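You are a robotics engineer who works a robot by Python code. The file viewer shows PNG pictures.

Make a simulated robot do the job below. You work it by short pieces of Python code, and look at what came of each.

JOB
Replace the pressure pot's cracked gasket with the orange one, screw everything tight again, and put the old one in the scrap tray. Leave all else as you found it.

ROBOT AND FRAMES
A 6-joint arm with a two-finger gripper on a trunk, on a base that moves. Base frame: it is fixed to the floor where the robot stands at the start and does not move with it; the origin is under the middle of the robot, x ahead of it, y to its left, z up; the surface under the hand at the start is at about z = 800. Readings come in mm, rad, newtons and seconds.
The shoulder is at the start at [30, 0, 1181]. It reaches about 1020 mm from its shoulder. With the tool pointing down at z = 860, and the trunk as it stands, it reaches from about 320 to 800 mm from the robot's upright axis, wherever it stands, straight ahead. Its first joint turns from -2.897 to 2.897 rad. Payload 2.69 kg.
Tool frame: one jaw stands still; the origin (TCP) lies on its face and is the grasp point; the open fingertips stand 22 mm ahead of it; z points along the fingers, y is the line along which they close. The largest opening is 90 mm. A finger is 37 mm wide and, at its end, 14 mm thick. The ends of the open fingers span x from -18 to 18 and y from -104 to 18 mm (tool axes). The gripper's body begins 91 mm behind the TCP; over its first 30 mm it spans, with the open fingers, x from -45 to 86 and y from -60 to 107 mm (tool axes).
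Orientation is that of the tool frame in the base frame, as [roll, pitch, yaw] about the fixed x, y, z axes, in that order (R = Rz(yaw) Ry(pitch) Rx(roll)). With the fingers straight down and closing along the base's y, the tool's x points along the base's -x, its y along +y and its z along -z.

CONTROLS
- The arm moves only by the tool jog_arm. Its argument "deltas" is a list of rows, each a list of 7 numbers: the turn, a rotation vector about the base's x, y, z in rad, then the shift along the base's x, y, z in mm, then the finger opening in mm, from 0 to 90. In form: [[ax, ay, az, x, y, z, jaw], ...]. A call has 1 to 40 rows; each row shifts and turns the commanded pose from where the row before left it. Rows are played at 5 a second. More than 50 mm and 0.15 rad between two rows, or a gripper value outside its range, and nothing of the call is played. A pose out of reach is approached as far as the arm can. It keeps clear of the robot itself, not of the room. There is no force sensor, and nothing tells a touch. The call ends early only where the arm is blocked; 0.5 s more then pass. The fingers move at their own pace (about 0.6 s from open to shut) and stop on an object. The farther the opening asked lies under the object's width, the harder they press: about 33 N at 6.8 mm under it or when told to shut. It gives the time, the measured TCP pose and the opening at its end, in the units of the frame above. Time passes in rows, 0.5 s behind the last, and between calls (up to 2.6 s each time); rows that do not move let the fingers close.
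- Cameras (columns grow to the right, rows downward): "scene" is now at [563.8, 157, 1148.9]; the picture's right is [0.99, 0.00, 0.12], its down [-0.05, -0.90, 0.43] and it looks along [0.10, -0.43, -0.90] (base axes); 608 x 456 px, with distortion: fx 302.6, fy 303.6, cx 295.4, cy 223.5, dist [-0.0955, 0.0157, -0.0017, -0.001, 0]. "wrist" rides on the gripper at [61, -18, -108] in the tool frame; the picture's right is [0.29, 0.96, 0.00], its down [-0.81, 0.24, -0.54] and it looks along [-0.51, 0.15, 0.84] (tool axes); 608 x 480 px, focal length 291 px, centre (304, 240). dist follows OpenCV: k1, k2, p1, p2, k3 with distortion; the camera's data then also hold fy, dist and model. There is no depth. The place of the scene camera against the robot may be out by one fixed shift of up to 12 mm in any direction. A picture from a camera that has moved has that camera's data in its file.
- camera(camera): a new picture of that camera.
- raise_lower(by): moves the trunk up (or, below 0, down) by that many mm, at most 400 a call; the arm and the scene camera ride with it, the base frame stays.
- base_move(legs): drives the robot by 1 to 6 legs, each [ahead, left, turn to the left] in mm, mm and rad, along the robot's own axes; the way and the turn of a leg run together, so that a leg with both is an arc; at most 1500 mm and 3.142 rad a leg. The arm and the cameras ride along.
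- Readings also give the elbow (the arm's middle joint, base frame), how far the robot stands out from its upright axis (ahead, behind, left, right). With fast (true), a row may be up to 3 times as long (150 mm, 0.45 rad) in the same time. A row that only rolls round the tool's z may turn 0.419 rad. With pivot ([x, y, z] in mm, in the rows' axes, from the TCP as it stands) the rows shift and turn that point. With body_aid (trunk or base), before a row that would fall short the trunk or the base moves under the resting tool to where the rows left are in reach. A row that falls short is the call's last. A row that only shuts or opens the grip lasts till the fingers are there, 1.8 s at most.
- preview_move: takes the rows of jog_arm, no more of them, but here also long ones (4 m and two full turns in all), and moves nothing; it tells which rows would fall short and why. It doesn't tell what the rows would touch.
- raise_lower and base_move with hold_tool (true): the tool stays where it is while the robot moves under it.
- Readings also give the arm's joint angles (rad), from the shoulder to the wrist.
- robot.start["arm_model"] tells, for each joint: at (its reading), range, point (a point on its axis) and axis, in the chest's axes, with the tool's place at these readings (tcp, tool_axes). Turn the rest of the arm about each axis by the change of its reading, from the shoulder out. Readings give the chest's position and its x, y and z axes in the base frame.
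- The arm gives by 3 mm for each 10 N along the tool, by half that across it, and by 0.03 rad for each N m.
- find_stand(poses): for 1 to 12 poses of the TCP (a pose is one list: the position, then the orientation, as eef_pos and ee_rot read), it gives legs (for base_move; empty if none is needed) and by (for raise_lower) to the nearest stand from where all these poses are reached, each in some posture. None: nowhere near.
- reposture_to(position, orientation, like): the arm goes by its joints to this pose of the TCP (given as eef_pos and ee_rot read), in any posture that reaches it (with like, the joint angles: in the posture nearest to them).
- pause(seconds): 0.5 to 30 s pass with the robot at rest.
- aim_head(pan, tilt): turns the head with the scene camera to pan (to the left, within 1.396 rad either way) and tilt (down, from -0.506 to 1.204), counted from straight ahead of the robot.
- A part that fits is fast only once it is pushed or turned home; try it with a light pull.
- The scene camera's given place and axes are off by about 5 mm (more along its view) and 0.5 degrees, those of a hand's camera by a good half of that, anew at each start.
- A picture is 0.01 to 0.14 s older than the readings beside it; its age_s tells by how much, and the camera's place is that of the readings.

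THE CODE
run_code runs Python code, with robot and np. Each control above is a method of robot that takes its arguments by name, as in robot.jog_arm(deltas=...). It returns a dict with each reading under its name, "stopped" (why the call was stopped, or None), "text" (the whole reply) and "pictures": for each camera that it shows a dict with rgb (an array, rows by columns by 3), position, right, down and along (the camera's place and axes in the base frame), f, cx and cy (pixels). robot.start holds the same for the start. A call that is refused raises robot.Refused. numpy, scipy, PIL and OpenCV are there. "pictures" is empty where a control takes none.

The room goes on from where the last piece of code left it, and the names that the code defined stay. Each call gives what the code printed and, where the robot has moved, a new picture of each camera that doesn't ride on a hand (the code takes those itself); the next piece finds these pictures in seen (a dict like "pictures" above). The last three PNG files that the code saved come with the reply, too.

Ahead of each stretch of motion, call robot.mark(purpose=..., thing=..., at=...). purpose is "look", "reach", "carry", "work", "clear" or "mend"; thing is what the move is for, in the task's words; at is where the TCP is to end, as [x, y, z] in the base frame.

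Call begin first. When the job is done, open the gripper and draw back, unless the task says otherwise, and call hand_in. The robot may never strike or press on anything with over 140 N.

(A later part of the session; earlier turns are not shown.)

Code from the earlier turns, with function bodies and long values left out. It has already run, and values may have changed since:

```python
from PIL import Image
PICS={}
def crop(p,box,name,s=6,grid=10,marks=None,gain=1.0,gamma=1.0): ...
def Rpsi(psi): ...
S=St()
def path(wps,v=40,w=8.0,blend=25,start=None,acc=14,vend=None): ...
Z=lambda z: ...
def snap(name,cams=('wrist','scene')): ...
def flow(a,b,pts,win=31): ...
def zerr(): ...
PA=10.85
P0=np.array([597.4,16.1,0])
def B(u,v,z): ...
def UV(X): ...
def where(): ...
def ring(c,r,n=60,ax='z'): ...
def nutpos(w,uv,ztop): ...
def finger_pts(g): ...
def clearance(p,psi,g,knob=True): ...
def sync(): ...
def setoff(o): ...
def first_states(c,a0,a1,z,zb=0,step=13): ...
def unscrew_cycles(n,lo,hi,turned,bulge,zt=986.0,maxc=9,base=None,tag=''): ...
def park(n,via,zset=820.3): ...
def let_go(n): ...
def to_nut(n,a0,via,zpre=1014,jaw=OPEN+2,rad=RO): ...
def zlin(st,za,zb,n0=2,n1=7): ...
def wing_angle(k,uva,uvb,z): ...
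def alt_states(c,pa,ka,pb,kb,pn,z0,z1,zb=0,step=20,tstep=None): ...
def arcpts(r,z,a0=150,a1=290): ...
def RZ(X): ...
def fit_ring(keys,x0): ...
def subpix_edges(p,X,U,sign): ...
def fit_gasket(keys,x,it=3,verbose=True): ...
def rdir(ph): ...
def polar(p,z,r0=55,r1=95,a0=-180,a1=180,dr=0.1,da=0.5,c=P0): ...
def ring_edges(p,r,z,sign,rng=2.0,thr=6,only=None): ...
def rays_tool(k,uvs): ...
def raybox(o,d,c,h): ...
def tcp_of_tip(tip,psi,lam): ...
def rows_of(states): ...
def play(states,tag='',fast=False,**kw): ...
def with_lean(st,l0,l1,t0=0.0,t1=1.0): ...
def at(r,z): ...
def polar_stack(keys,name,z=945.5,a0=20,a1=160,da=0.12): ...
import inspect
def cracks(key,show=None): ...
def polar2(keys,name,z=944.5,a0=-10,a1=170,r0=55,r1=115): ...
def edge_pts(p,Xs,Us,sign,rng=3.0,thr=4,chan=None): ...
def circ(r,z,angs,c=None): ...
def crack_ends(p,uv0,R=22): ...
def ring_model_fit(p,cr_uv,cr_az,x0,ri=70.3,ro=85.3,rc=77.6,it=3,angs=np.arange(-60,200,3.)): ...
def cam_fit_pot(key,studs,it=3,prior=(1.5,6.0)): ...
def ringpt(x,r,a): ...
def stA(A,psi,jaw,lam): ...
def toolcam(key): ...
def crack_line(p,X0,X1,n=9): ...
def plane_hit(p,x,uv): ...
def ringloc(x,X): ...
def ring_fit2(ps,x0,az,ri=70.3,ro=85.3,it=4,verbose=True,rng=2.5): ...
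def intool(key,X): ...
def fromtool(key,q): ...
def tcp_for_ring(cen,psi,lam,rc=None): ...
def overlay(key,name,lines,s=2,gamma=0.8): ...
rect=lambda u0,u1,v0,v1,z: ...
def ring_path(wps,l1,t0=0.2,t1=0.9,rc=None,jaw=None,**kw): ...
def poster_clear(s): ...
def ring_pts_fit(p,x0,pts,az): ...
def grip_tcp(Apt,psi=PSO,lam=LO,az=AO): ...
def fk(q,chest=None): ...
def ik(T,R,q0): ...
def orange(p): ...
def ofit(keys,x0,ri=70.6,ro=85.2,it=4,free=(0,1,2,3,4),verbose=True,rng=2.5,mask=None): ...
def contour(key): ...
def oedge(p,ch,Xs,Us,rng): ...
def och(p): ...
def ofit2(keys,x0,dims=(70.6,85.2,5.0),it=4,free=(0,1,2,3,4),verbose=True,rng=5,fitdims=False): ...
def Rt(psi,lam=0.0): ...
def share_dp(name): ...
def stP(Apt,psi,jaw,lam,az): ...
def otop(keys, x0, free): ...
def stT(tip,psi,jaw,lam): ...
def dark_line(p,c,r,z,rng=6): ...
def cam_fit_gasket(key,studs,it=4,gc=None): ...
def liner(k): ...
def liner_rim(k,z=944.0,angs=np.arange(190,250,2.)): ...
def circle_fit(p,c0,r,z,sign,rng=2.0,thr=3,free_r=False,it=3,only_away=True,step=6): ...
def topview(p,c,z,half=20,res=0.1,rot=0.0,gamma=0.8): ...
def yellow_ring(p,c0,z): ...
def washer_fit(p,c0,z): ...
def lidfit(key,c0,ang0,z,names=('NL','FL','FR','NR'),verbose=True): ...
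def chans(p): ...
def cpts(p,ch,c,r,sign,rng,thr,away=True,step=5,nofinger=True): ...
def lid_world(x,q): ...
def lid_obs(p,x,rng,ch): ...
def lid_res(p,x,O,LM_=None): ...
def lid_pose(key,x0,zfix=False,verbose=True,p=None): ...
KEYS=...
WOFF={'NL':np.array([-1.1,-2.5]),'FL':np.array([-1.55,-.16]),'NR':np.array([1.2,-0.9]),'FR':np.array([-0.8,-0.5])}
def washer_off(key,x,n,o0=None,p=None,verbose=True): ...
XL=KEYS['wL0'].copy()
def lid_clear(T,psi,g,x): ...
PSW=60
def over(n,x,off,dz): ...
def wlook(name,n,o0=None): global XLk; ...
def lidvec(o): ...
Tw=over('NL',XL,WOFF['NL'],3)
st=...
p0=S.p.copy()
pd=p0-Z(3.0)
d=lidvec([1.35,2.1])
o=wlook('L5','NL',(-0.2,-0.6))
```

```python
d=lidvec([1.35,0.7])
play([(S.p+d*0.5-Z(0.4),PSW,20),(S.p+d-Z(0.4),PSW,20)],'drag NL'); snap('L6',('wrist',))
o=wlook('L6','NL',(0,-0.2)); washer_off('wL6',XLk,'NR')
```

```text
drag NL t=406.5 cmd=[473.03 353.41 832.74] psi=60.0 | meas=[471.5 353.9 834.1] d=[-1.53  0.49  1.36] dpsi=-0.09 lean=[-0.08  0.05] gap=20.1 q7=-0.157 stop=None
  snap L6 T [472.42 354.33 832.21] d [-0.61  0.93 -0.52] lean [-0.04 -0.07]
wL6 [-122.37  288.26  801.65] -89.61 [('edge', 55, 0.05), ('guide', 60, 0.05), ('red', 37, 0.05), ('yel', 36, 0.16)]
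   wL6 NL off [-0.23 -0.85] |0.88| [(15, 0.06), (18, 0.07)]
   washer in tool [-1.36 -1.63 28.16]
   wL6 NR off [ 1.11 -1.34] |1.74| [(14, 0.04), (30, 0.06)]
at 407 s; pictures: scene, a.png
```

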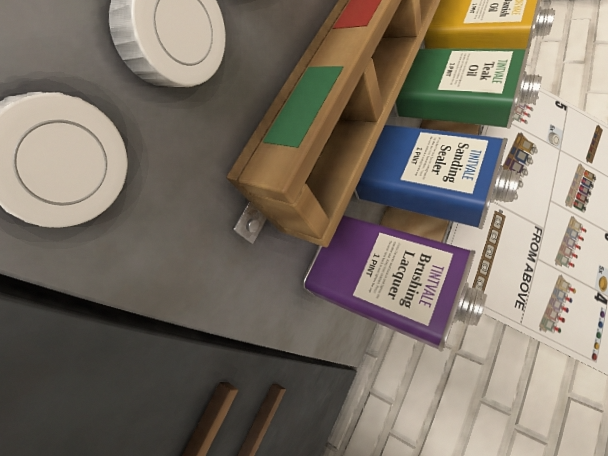

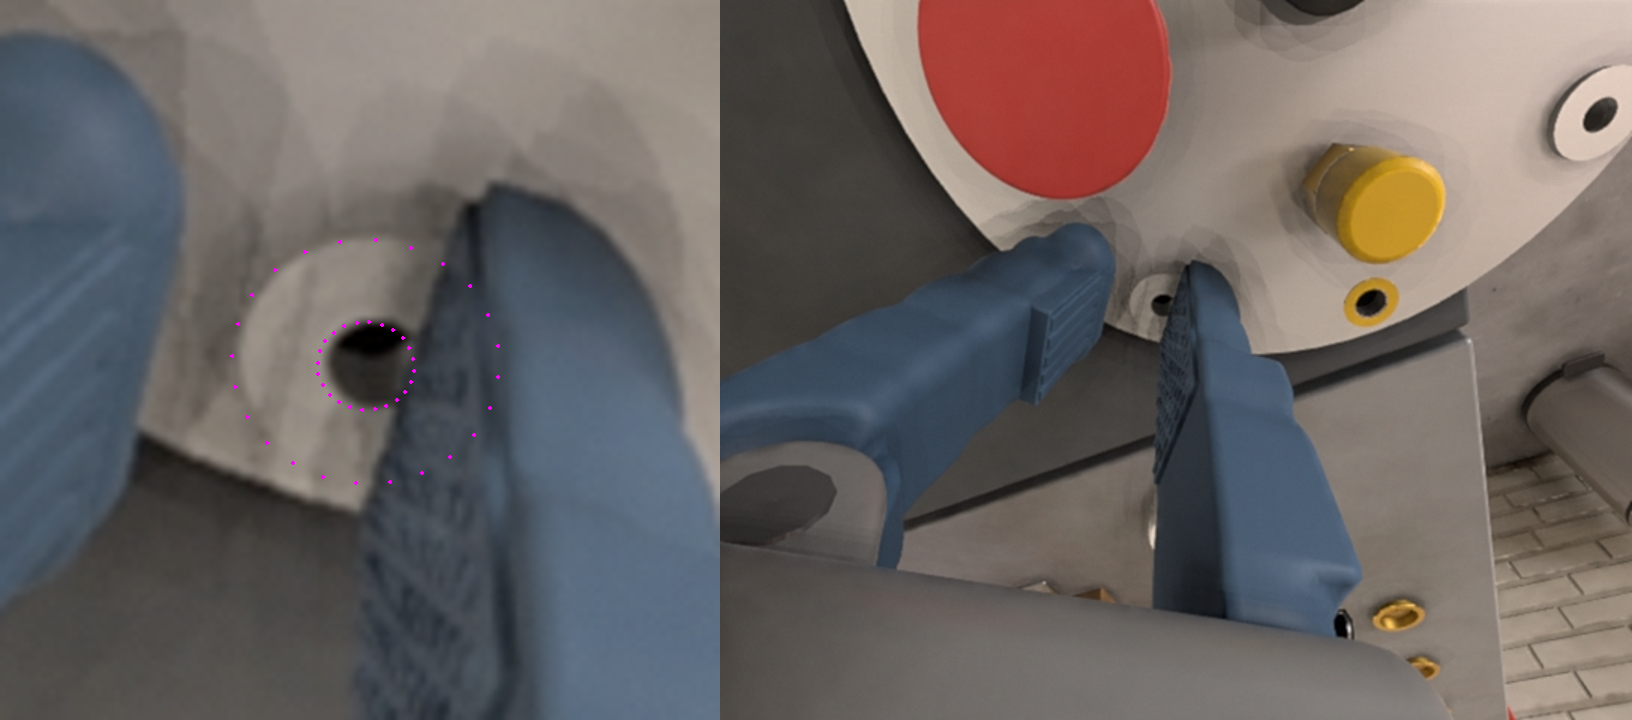

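```python
d=lidvec([0.45,1.0])
play([(S.p+d,PSW,20)],'drag NL'); snap('L7',('wrist',))
o=wlook('L7','NL',(0,-0.2))
```

```text
drag NL t=406.9 cmd=[474.1  353.16 832.74] psi=60.0 | meas=[473.3 353.2 833.4] d=[-0.8   0.04  0.66] dpsi=-0.09 lean=[-0.14 -0.05] gap=20.1 q7=-0.161 stop=None
  snap L7 T [472.06 353.24 831.38] d [-2.04  0.08 -1.36] lean [ 0.04 -0.03]
wL7 [-123.72  287.98  800.75] -89.52 [('edge', 55, 0.1), ('guide', 60, 0.06), ('red', 39, 0.1), ('yel', 36, 0.19)]
   wL7 NL off [ 0.08 -0.51] |0.52| [(14, 0.08), (17, 0.04)]
   washer in tool [-1.36 -0.85 28.22]
at 407 s; pictures: scene, a.png
```

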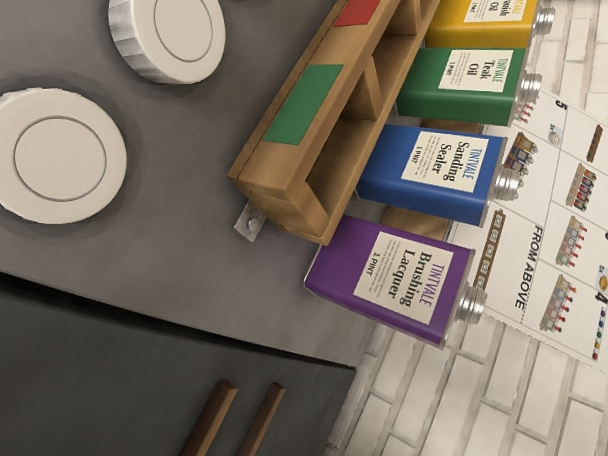

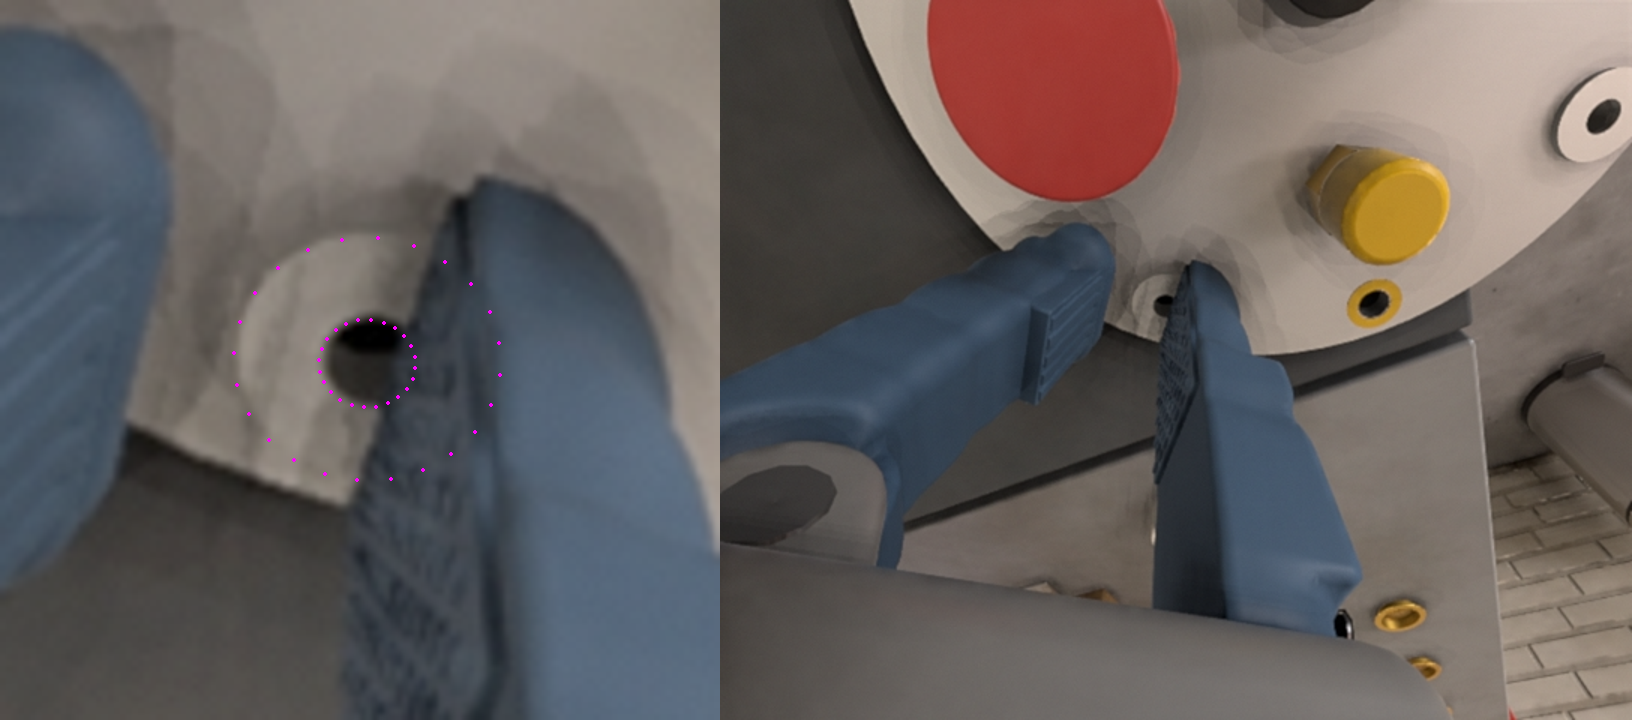

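```python
WOFF['NL']=o; WOFF['NR']=np.array([1.05,-1.15])
Tw=over('NR',XL,WOFF['NR'],3.5)+Rpsi(PSW)@[0,1,0]
robot.mark(purpose='mend',thing='washer on the lid',at=[float(v) for v in Tw-Z(3)])
st=path([(S.p+Z(14),PSW,20,6),(B(-85,368,882),PSW,20),(B(-180,366,882),PSW,20),(Tw+Z(16),PSW,20),(Tw,PSW,20,8)],v=28,w=8,acc=10,blend=20)
print([lid_clear(s[0],s[1],s[2],XL) for s in st])
if min(lid_clear(s[0],s[1],s[2],XL)[0] for s in st)>7:
    play(st,'over NR'); snap('L8',('wrist',)); o=wlook('L8','NR')
```

```text
[(25, 'red'), (25, 'red'), (21, 'yel'), (21, 'yel'), (22, 'yel'), (22, 'yel'), (22, 'yel'), (14, 'yel'), (15, 'yel'), (13, 'gland'), (12, 'gland')]
over NR t=409.5 cmd=[339.27 328.1  836.64] psi=60.0 | meas=[338.3 328.7 835.2] d=[-0.97  0.6  -1.44] dpsi=-0.09 lean=[-0.14 -0.05] gap=20.1 q7=0.054 stop=None
  snap L8 T [339.09 328.49 833.37] d [-0.18  0.39 -3.27] lean [-0.04 -0.11]
wL8 [-123.44  287.33  801.16] -89.44 [('edge', 43, 0.05), ('guide', 54, 0.05), ('knob', 19, 0.11)]
   wL8 NR off [ 1.05 -0.94] |1.41| [(17, 0.09), (30, 0.14)]
   washer in tool [ 0.2  -4.43 29.81]
at 410 s; pictures: scene, a.png
```

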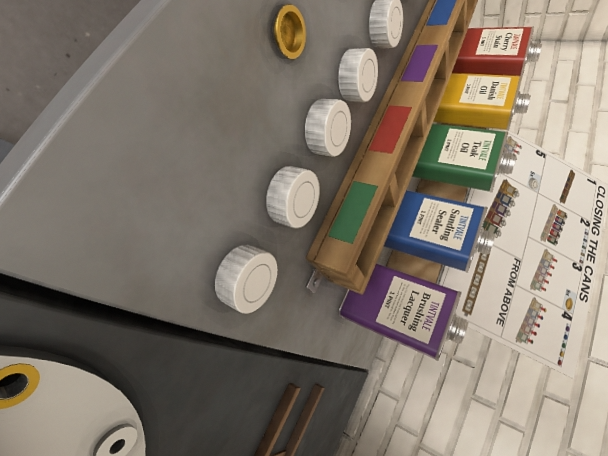

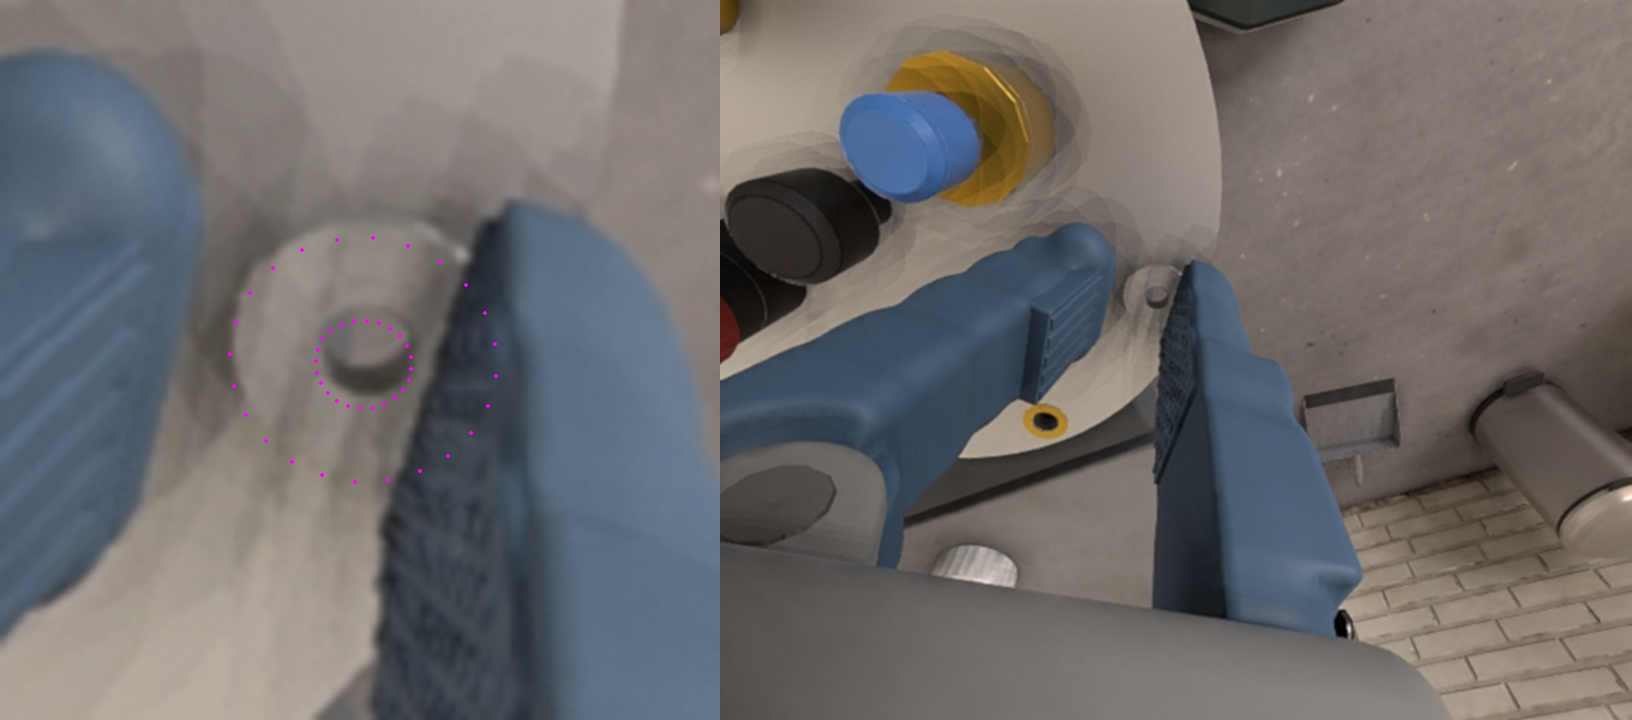

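```python
p0=S.p.copy(); pd=p0-Z(2.9); d=lidvec([-0.8,1.12])
play([(p0-Z(2),PSW,20),(pd,PSW,20),(pd,PSW,20),(pd+d*0.8,PSW,20),(pd+d*1.6,PSW,20)],'drag NR'); snap('L9')
o=wlook('L9','NR',(0.4,0))
```

```text
drag NR t=410.9 cmd=[340.78 329.7  833.74] psi=60.0 | meas=[339.5 330.4 834.3] d=[-1.28  0.7   0.56] dpsi=-0.09 lean=[-0.14 -0.05] gap=20.1 q7=0.054 stop=None
  snap L9 T [340.27 330.37 833.29] d [-0.51  0.66 -0.44] lean [-0.12 -0.16]
wL9 [-123.84  287.24  802.36] -89.62 [('edge', 42, 0.05), ('guide', 53, 0.06), ('knob', 16, 0.09)]
   wL9 NR off [ 1.09 -0.93] |1.44| [(15, 0.11), (26, 0.14)]
   washer in tool [ 2.44 -4.18 28.54]
at 411 s; pictures: scene, a.png
```

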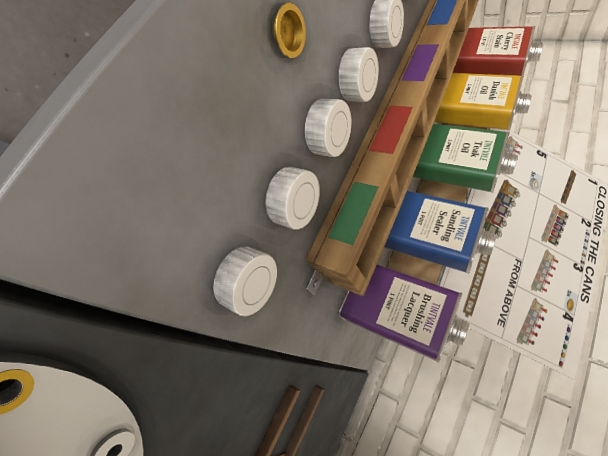

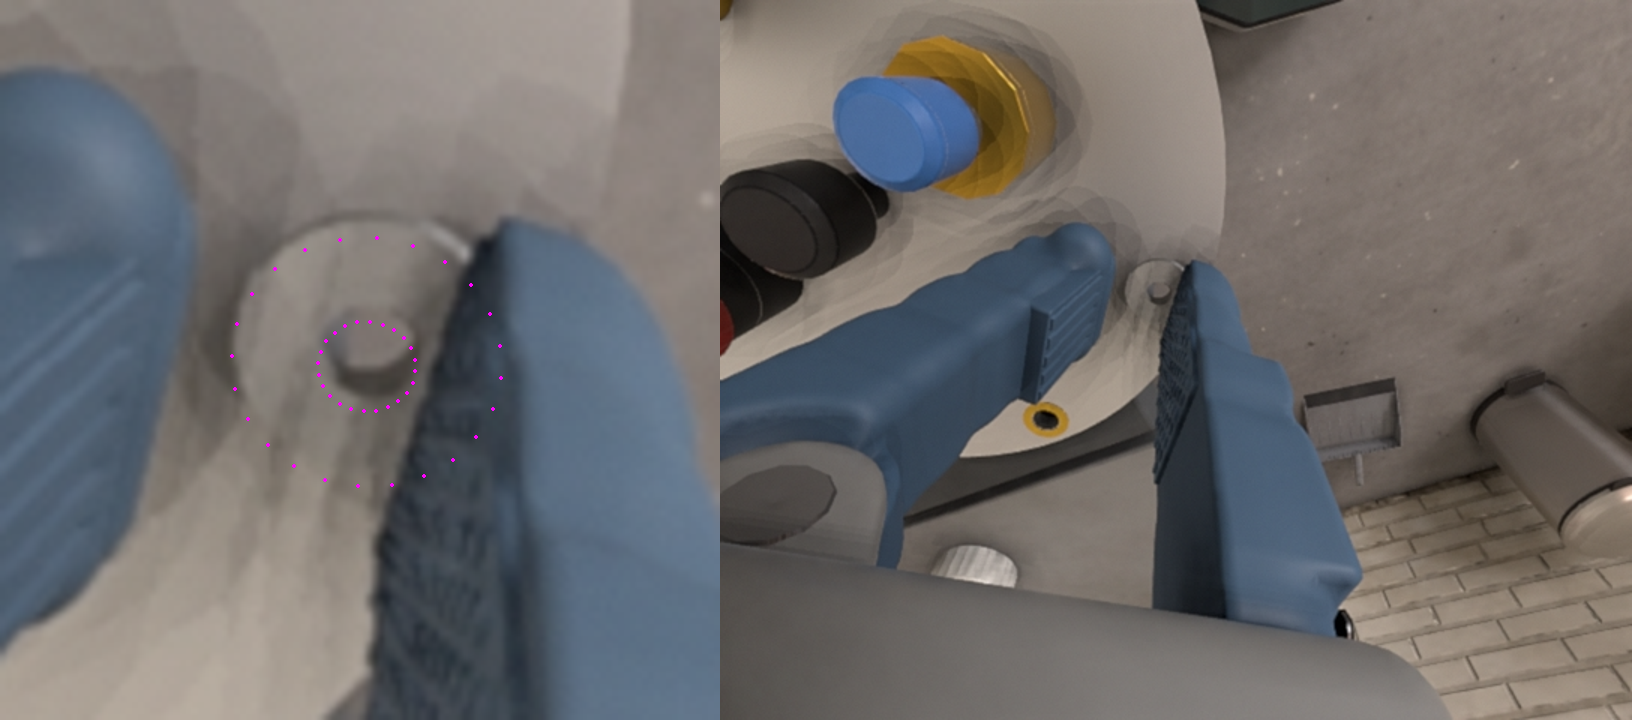

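```python
pd=S.p-Z(1.4); d=lidvec([-0.82,1.08])
play([(pd,PSW,20),(pd,PSW,20),(pd+d*0.6,PSW,20),(pd+d*1.2,PSW,20)],'drag NR'); snap('L10')
o=wlook('L10','NR',(0.4,0))
```

```text
drag NR t=411.8 cmd=[341.85 330.92 832.34] psi=60.0 | meas=[340.  330.3 833.9] d=[-1.85 -0.62  1.56] dpsi=-0.09 lean=[-0.14 -0.05] gap=20.1 q7=0.051 stop=None
  snap L10 T [342.09 331.67 832.46] d [0.24 0.74 0.12] lean [-0.04 -0.03]
wL10 [-121.71  288.5   802.37] -89.37 [('edge', 43, 0.05), ('guide', 54, 0.04), ('knob', 17, 0.06)]
   wL10 NR off [ 1.18 -0.87] |1.47| [(15, 0.1), (23, 0.13)]
   washer in tool [ 2.65 -4.11 27.69]
at 412 s; pictures: scene, a.png
```

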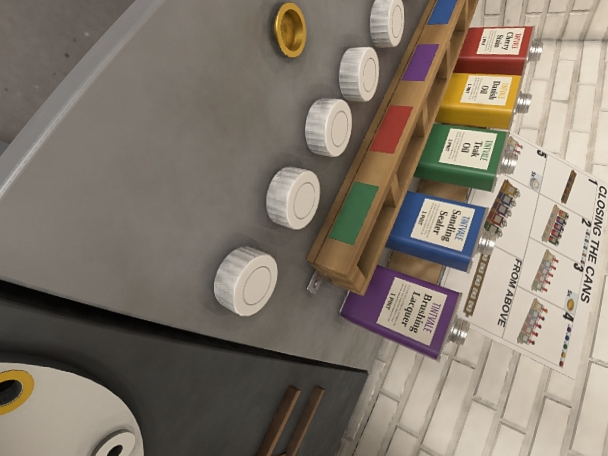

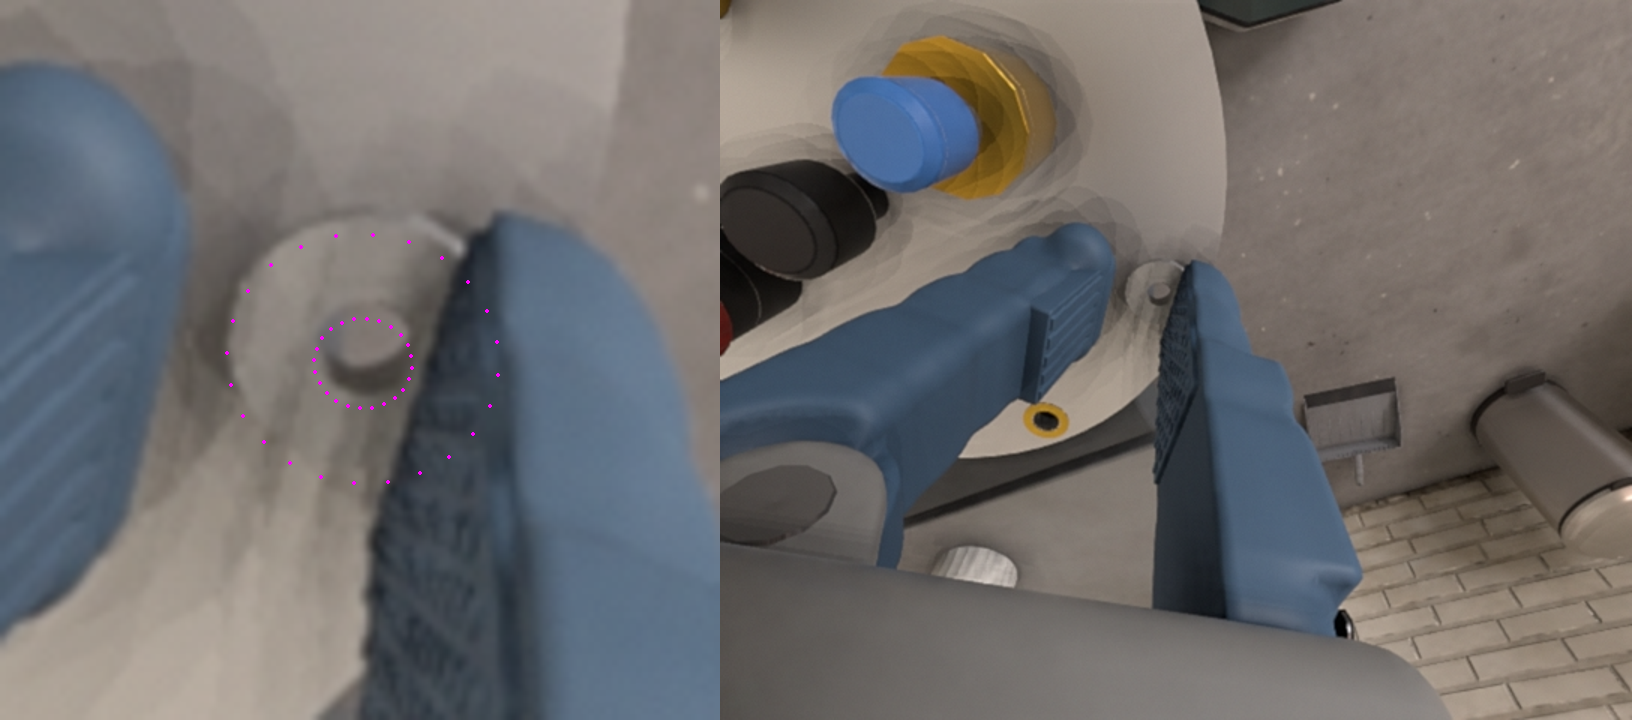

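```python
d=lidvec([-0.9,1.0])
play([(S.p+d*0.6,PSW,20),(S.p+d*1.1,PSW,20)],'drag NR'); snap('L11')
o=wlook('L11','NR',(0.4,0))
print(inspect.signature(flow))
```

```text
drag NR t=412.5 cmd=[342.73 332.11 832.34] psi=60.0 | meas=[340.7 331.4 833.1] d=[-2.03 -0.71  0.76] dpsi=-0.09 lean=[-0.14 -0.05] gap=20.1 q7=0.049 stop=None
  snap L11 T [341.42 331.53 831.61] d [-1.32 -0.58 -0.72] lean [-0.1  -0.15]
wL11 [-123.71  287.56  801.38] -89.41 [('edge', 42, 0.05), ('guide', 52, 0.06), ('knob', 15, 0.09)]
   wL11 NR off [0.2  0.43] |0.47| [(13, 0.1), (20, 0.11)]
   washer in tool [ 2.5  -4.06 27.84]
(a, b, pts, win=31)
at 413 s; pictures: scene, a.png
```

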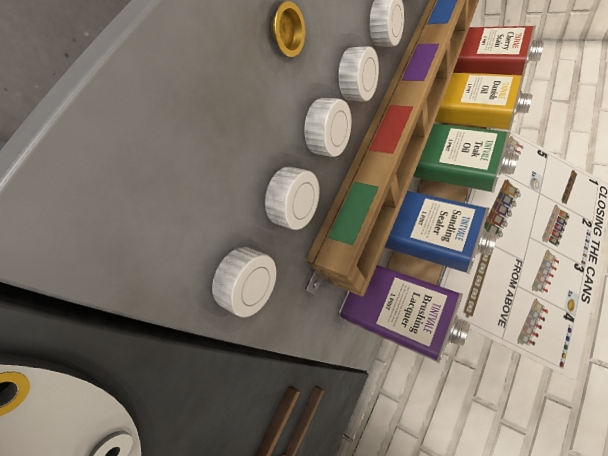

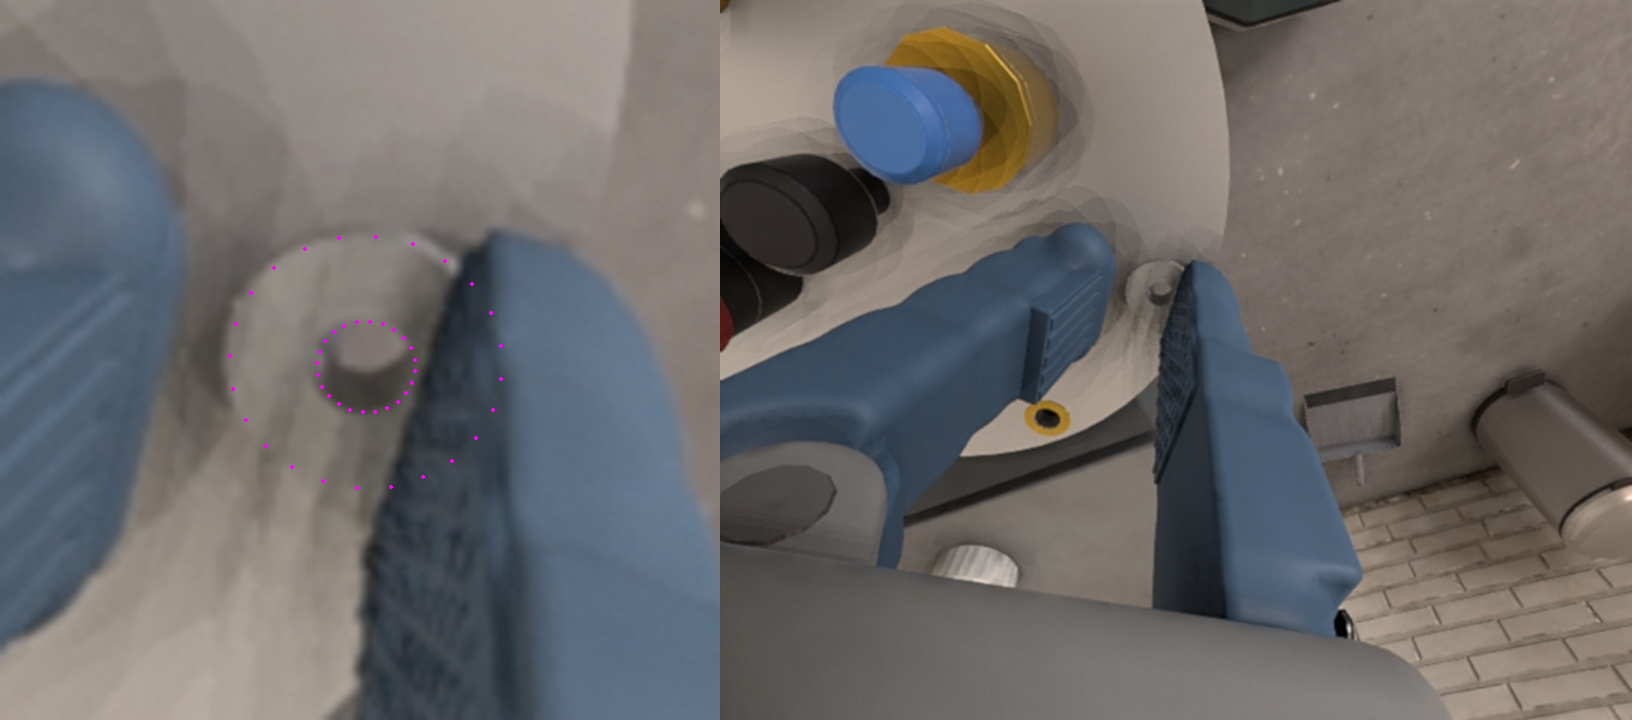

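```python
WOFF['NR']=o
XL=np.r_[B(-123.1,287.5,801.7),-89.5]; PSL=PA+90+XL[3]; print(PSL)
TK=XL[:3]+Rpsi(PSL)@[0,15.5,0]; TK[2]=830.3
robot.mark(purpose='reach',thing='lid',at=[float(v) for v in TK])
st=path([(S.p-lidvec([-0.5,0.55])+Z(14),PSW,20,6),(B(-180,350,905),PSW-8,26),(TK+Z(72),PSL,31),(TK+Z(25),PSL,31,18)],v=28,w=8,acc=10,blend=22)
print([lid_clear(s[0],s[1],s[2],XL) for s in st])
play(st,'over knob'); snap('L12')
x,_=lid_pose('wL12',XL); print('knob in tool',intool('wL12',lid_world(x,[0,0,0])))
for n in ('NR','FR'): washer_off('wL12',x,n)
Image.fromarray(PICS['wL12']['rgb']).resize((1216,960),Image.BICUBIC).save('a.png')
```

```text
11.349999999999994
[(10, 'yel'), (11, 'yel'), (13, 'yel'), (18, 'blue'), (22, 'blue'), (22, 'blue'), (21, 'blue'), (24, 'blue'), (25, 'gauge'), (14, 'gauge'), (7, 'gauge'), (6, 'gauge'), (6, 'gauge')]
over knob t=415.6 cmd=[419.33 290.49 855.3 ] psi=11.3 | meas=[418.3 289.9 854.5] d=[-1.03 -0.59 -0.8 ] dpsi=-0.14 lean=[ 0.02 -0.09] gap=30.7 q7=0.703 stop=None
  snap L12 T [418.98 289.69 852.62] d [-0.35 -0.8  -2.68] lean [-0.09 -0.38]
wL12 [-123.69  287.46  801.32] -89.4 [('edge', 75, 0.06), ('guide', 60, 0.04), ('red', 34, 0.07), ('knob', 36, 0.17), ('yel', 18, 0.05)]
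knob in tool [ -0.13 -14.5   51.39]
   wL12 NR off [0.05 0.43] |0.43| [(36, 0.05), (30, 0.09)]
   wL12 FR off [-0.69 -0.51] |0.86| [(10, 0.04)]
at 416 s; pictures: scene, a.png
```

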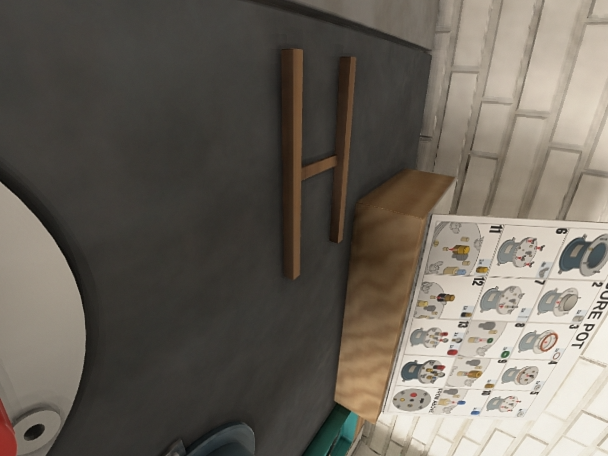

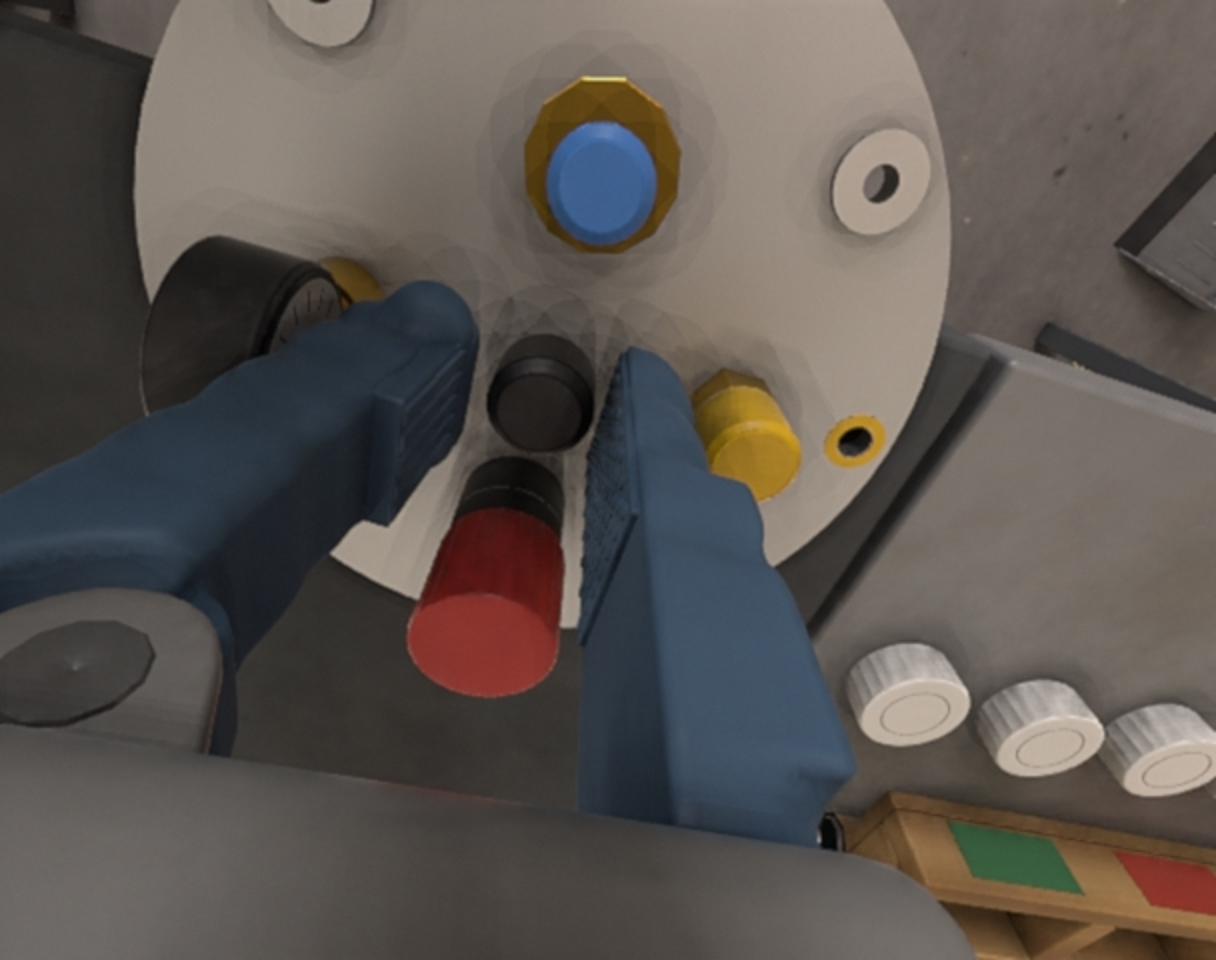

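```python
ref=intool('wK5',lid_world(KEYS['wK5'],[0,0,0])); now=intool('wL12',lid_world(x,[0,0,0])); print(ref,now)
R_=Rpsi(PSL); Tg=S.p+R_@(now-ref)*[1,1,0]+R_@[0,0.4,0]-Z(now[2]-27.6+0.3); Tg=Tg+R_@[ref[0]*0,0,0]
print(UV(Tg))
st=path([(Tg+R_@[0,1.6,0]+Z(4),PSL,31),(Tg+Z(1.0),PSL,30,3)],v=9,acc=4,blend=2)
st+=[(Tg,PSL,26.5),(Tg,PSL,23.2),(Tg,PSL,20),(Tg,PSL,15),(Tg,PSL,0),(Tg,PSL,0)]
play(st,'grip knob'); snap('L13')
x,_=lid_pose('wL13',XL); print('knob in tool',intool('wL13',lid_world(x,[0,0,0])))
for n in ('NR','FR'): washer_off('wL13',x,n)
Image.fromarray(PICS['wL13']['rgb']).resize((1216,960),Image.BICUBIC).save('a.png')
```

```text
[ -0.84 -12.65  27.49] [ -0.13 -14.5   51.39]
[-123.94  301.54  831.21]
grip knob t=419.1 cmd=[418.91 288.92 831.21] psi=11.3 | meas=[418.9 288.9 829.1] d=[-0.01 -0.02 -2.11] dpsi=0.03 lean=[0.13 0.24] gap=22.9 q7=0.693 stop=None
  snap L13 T [418.96 286.92 829.16] d [ 0.05 -2.   -2.04] lean [ 0.1  -0.07]
wL13 [-123.76  286.65  801.48] -89.25 [('edge', 71, 0.06), ('guide', 60, 0.07), ('red', 34, 0.1), ('knob', 21, 0.22), ('yel', 21, 0.05)]
knob in tool [ -0.38 -12.88  27.7 ]
   wL13 NR off [-0.02  0.45] |0.45| [(35, 0.04), (30, 0.09)]
   wL13 FR off [-0.65 -0.54] |0.84| [(8, 0.03)]
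at 419 s; pictures: scene, a.png
```

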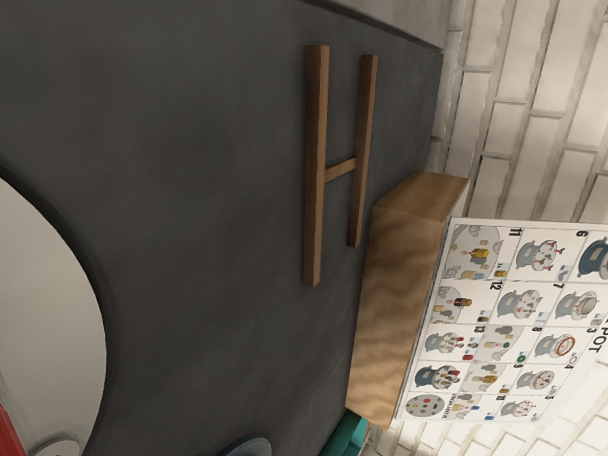

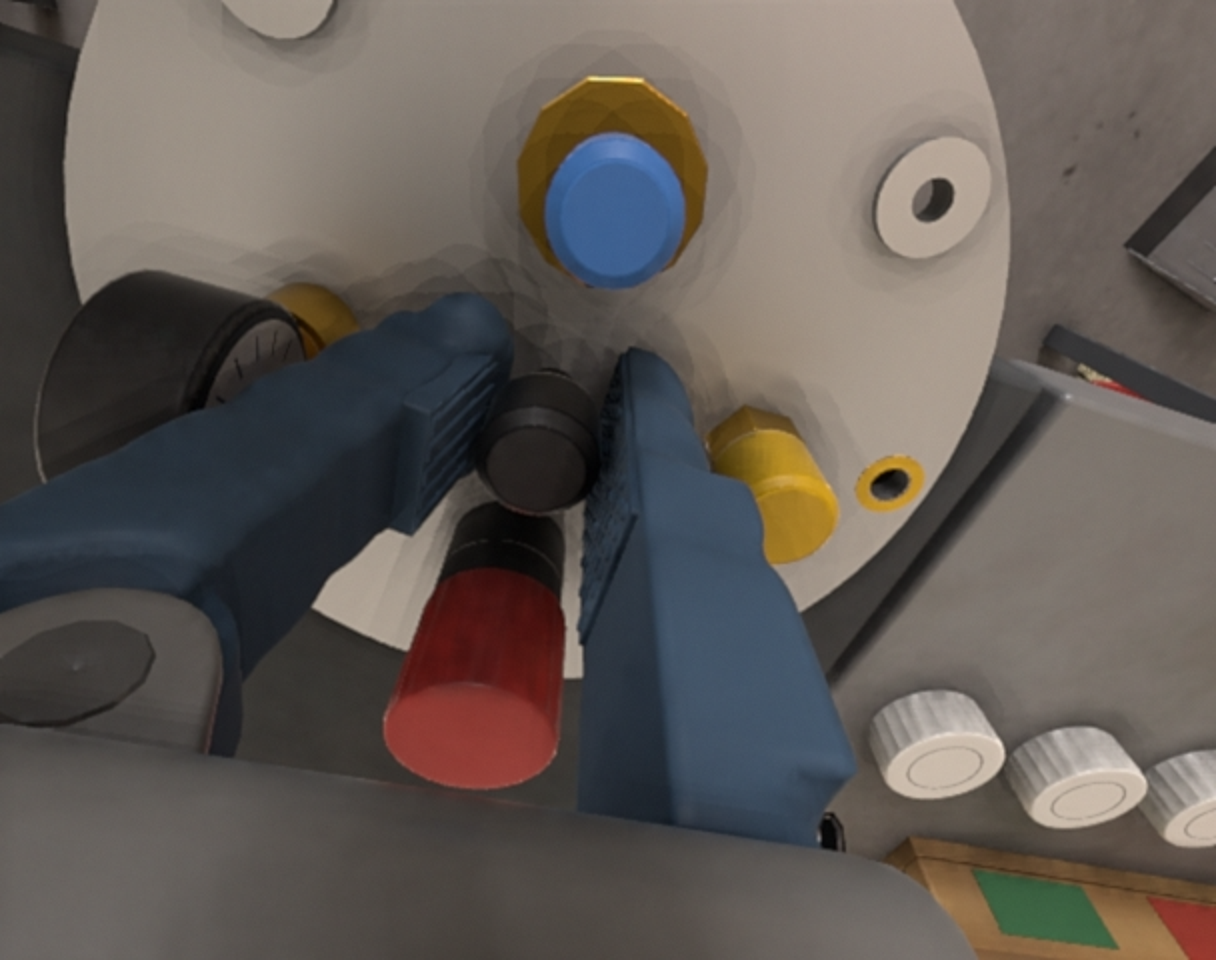

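```python
LC=intool('wL13',lid_world(x,[0,0,0])); LANG=x[3]-(PSL-PA)   # lid angle minus (psi-PA)
def psi_for(ang): return ang-LANG+PA
print(LC,LANG,psi_for(0.15))
c0=S.p+Rpsi(S.psi)@LC
def lid_state(c,psi,jaw=0): return (np.array(c,float)-Rpsi(psi)@LC,psi,jaw)
ease=lambda t: t-np.sin(2*np.pi*t)/(2*np.pi)
def trap(n,k):
    v=np.minimum(1,np.minimum((np.arange(n)+0.5)/k,(n-np.arange(n)-0.5)/k)); v=v*v*(3-2*v); return np.cumsum(v)/v.sum()
PSF=psi_for(0.15)
vz=np.r_[1.5,3,5,8,12,16,19,21,22,22,21,19,16,13,10.5,np.full(19,7.0),6,5,4,2.5,1]; zz=np.cumsum(vz); zz*=(1185-S.p[2])/zz[-1]
ps=np.r_[np.zeros(11),trap(len(vz)-11,5)]*(PSF-PSL)+PSL
st=[lid_state(c0+Z(z),p_) for z,p_ in zip(zz,ps)]
print(len(st),np.c_[zz+S.p[2],ps].round(0).tolist())
t=robot.preview_move(deltas=rows_of(st))['text'][:300]; print(t)
```

```text
[ -0.38 -12.88  27.7 ] -89.75239594813495 100.75239594813495
39 [[833.0, 11.0], [836.0, 11.0], [841.0, 11.0], [848.0, 11.0], [860.0, 11.0], [876.0, 11.0], [895.0, 11.0], [915.0, 11.0], [937.0, 11.0], [958.0, 11.0], [979.0, 11.0], [998.0, 11.0], [1013.0, 12.0], [1026.0, 14.0], [1036.0, 17.0], [1043.0, 21.0], [1050.0, 25.0], [1057.0, 29.0], [1064.0, 33.0], [1071.0, 37.0], [1078.0, 41.0], [1084.0, 44.0], [1091.0, 48.0], [1098.0, 52.0], [1105.0, 56.0], [1112.0, 60.0], [1119.0, 64.0], [1126.0, 68.0], [1132.0, 72.0], [1139.0, 75.0], [1146.0, 79.0], [1153.0, 83.0], [1160.0, 87.0], [1167.0, 91.0], [1173.0, 95.0], [1178.0, 98.0], [1182.0, 100.0], [1184.0, 101.0], [1185.0, 101.0]]
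every row is in reach
at 419 s; pictures: scene
```

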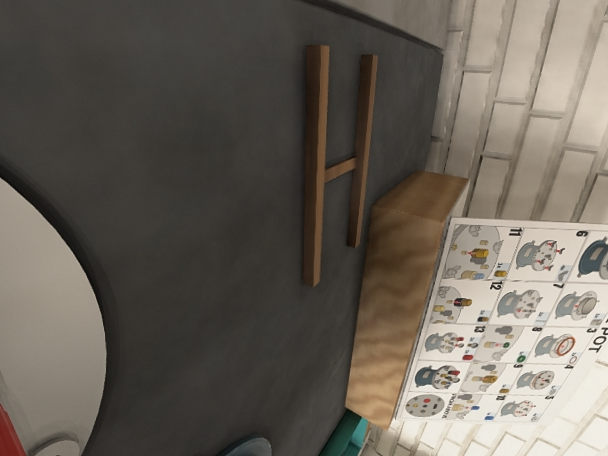

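```python
robot.mark(purpose='carry',thing='lid',at=[float(v) for v in P0+Z(984)-Rpsi(PSF)@(LC*[1,1,0])])
play(st,'lift and turn'); snap('L14')
def lid_in_hand(name,ns=('NR','FR')):
    k='w'+name; P=PICS[k]; c=P['T']+P['R']@LC; x,_=lid_pose(k,np.r_[c,S.psi-PA+LANG]); print('  lid in tool',intool(k,lid_world(x,[0,0,0])).round(2),'ang',(x[3]-(np.degrees(np.arctan2(-P['R'][0,1],P['R'][1,1]))-PA)).round(2))
    for n in ns: washer_off(k,x,n)
    return x
x=lid_in_hand('L14')
def wcmp(keys):
    r1=[np.array(crop(PICS['w'+k],(430,60,520,145),None,s=4,grid=0,gamma=0.8)) for k in keys]
    r2=[np.array(crop(PICS['w'+k],(95,0,185,35),None,s=4,grid=0,gamma=0.8)) for k in keys]
    r3=[np.array(crop(PICS['s'+k],(10,415,100,456),None,s=4,grid=0,gamma=0.8)) for k in keys]
    Image.fromarray(np.vstack([np.hstack(r1),np.hstack(r2),np.hstack(r3)])).save('a.png')
wcmp(['L13','L14'])
```

```text
lift and turn t=427.6 cmd=[ 409.24  273.59 1185.  ] psi=100.8 | meas=[ 409.1  273.2 1185.8] d=[-0.14 -0.39  0.8 ] dpsi=-0.22 lean=[-0.16 -0.26] gap=22.9 q7=-0.862 stop=None
  snap L14 T [ 409.26  273.17 1185.53] d [ 0.02 -0.42  0.53] lean [ 0.09 -0.13]
wL14 [-123.47  288.22 1157.79] -0.33 [('edge', 71, 0.15), ('guide', 60, 0.04), ('red', 30, 0.15), ('knob', 24, 0.2), ('yel', 21, 0.4)]
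  lid in tool [ -0.51 -12.88  27.75] ang -89.83
   wL14 NR off [0.05 0.42] |0.42| [(36, 0.05), (30, 0.05)]
   wL14 FR off [-0.65 -0.49] |0.81| [(8, 0.04)]
at 428 s; pictures: scene, a.png
```

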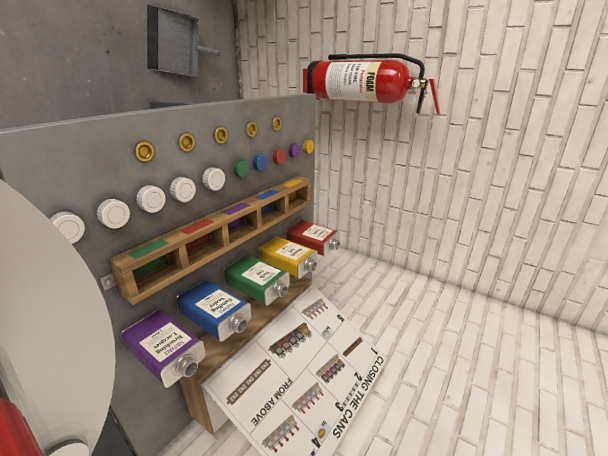

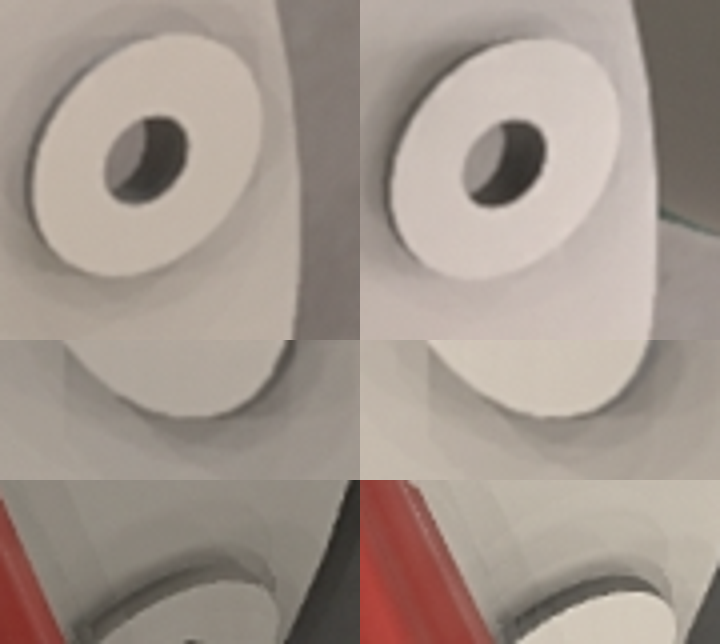

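```python
for k in ('sL13','sL14','sK2','sK3','sK5'):
    p=PICS[k]; R_=p['R']; print(k,(R_.T@(np.array(p['position'])-p['T'])).round(1),(R_.T@p['along']).round(3),(R_.T@p['right']).round(3))
def chk(k1,k2,name):
    a=PICS[k1]['rgb'].mean(2); b=PICS[k2]['rgb'].mean(2); a=a/a.mean(); b=b/b.mean()
    Image.fromarray(np.clip(np.dstack([a,b,b])*110,0,255).astype(np.uint8)).resize((1216,a.shape[0]*2),Image.BICUBIC).save(name)
chk('wL13','wL14','a.png'); chk('sL13','sL14','b.png'); chk('sK2','sL14','c.png')
```

```text
sL13 [ -86.6   68.2 -102.4] [-0.73 -0.43  0.53] [-0.58 -0.   -0.81]
sL14 [ -85.5   67.1 -101.1] [-0.73 -0.43  0.53] [-0.58 -0.   -0.81]
sK2 [ -86.2   68.4 -101.9] [-0.73 -0.42  0.53] [-0.58 -0.   -0.81]
sK3 [ -84.9   67.1 -101.8] [-0.73 -0.43  0.53] [-0.58  0.   -0.81]
sK5 [ -86.3   67.7 -101.2] [-0.73 -0.43  0.53] [-0.58  0.   -0.81]
at 428 s; pictures: a.png, b.png, c.png
```

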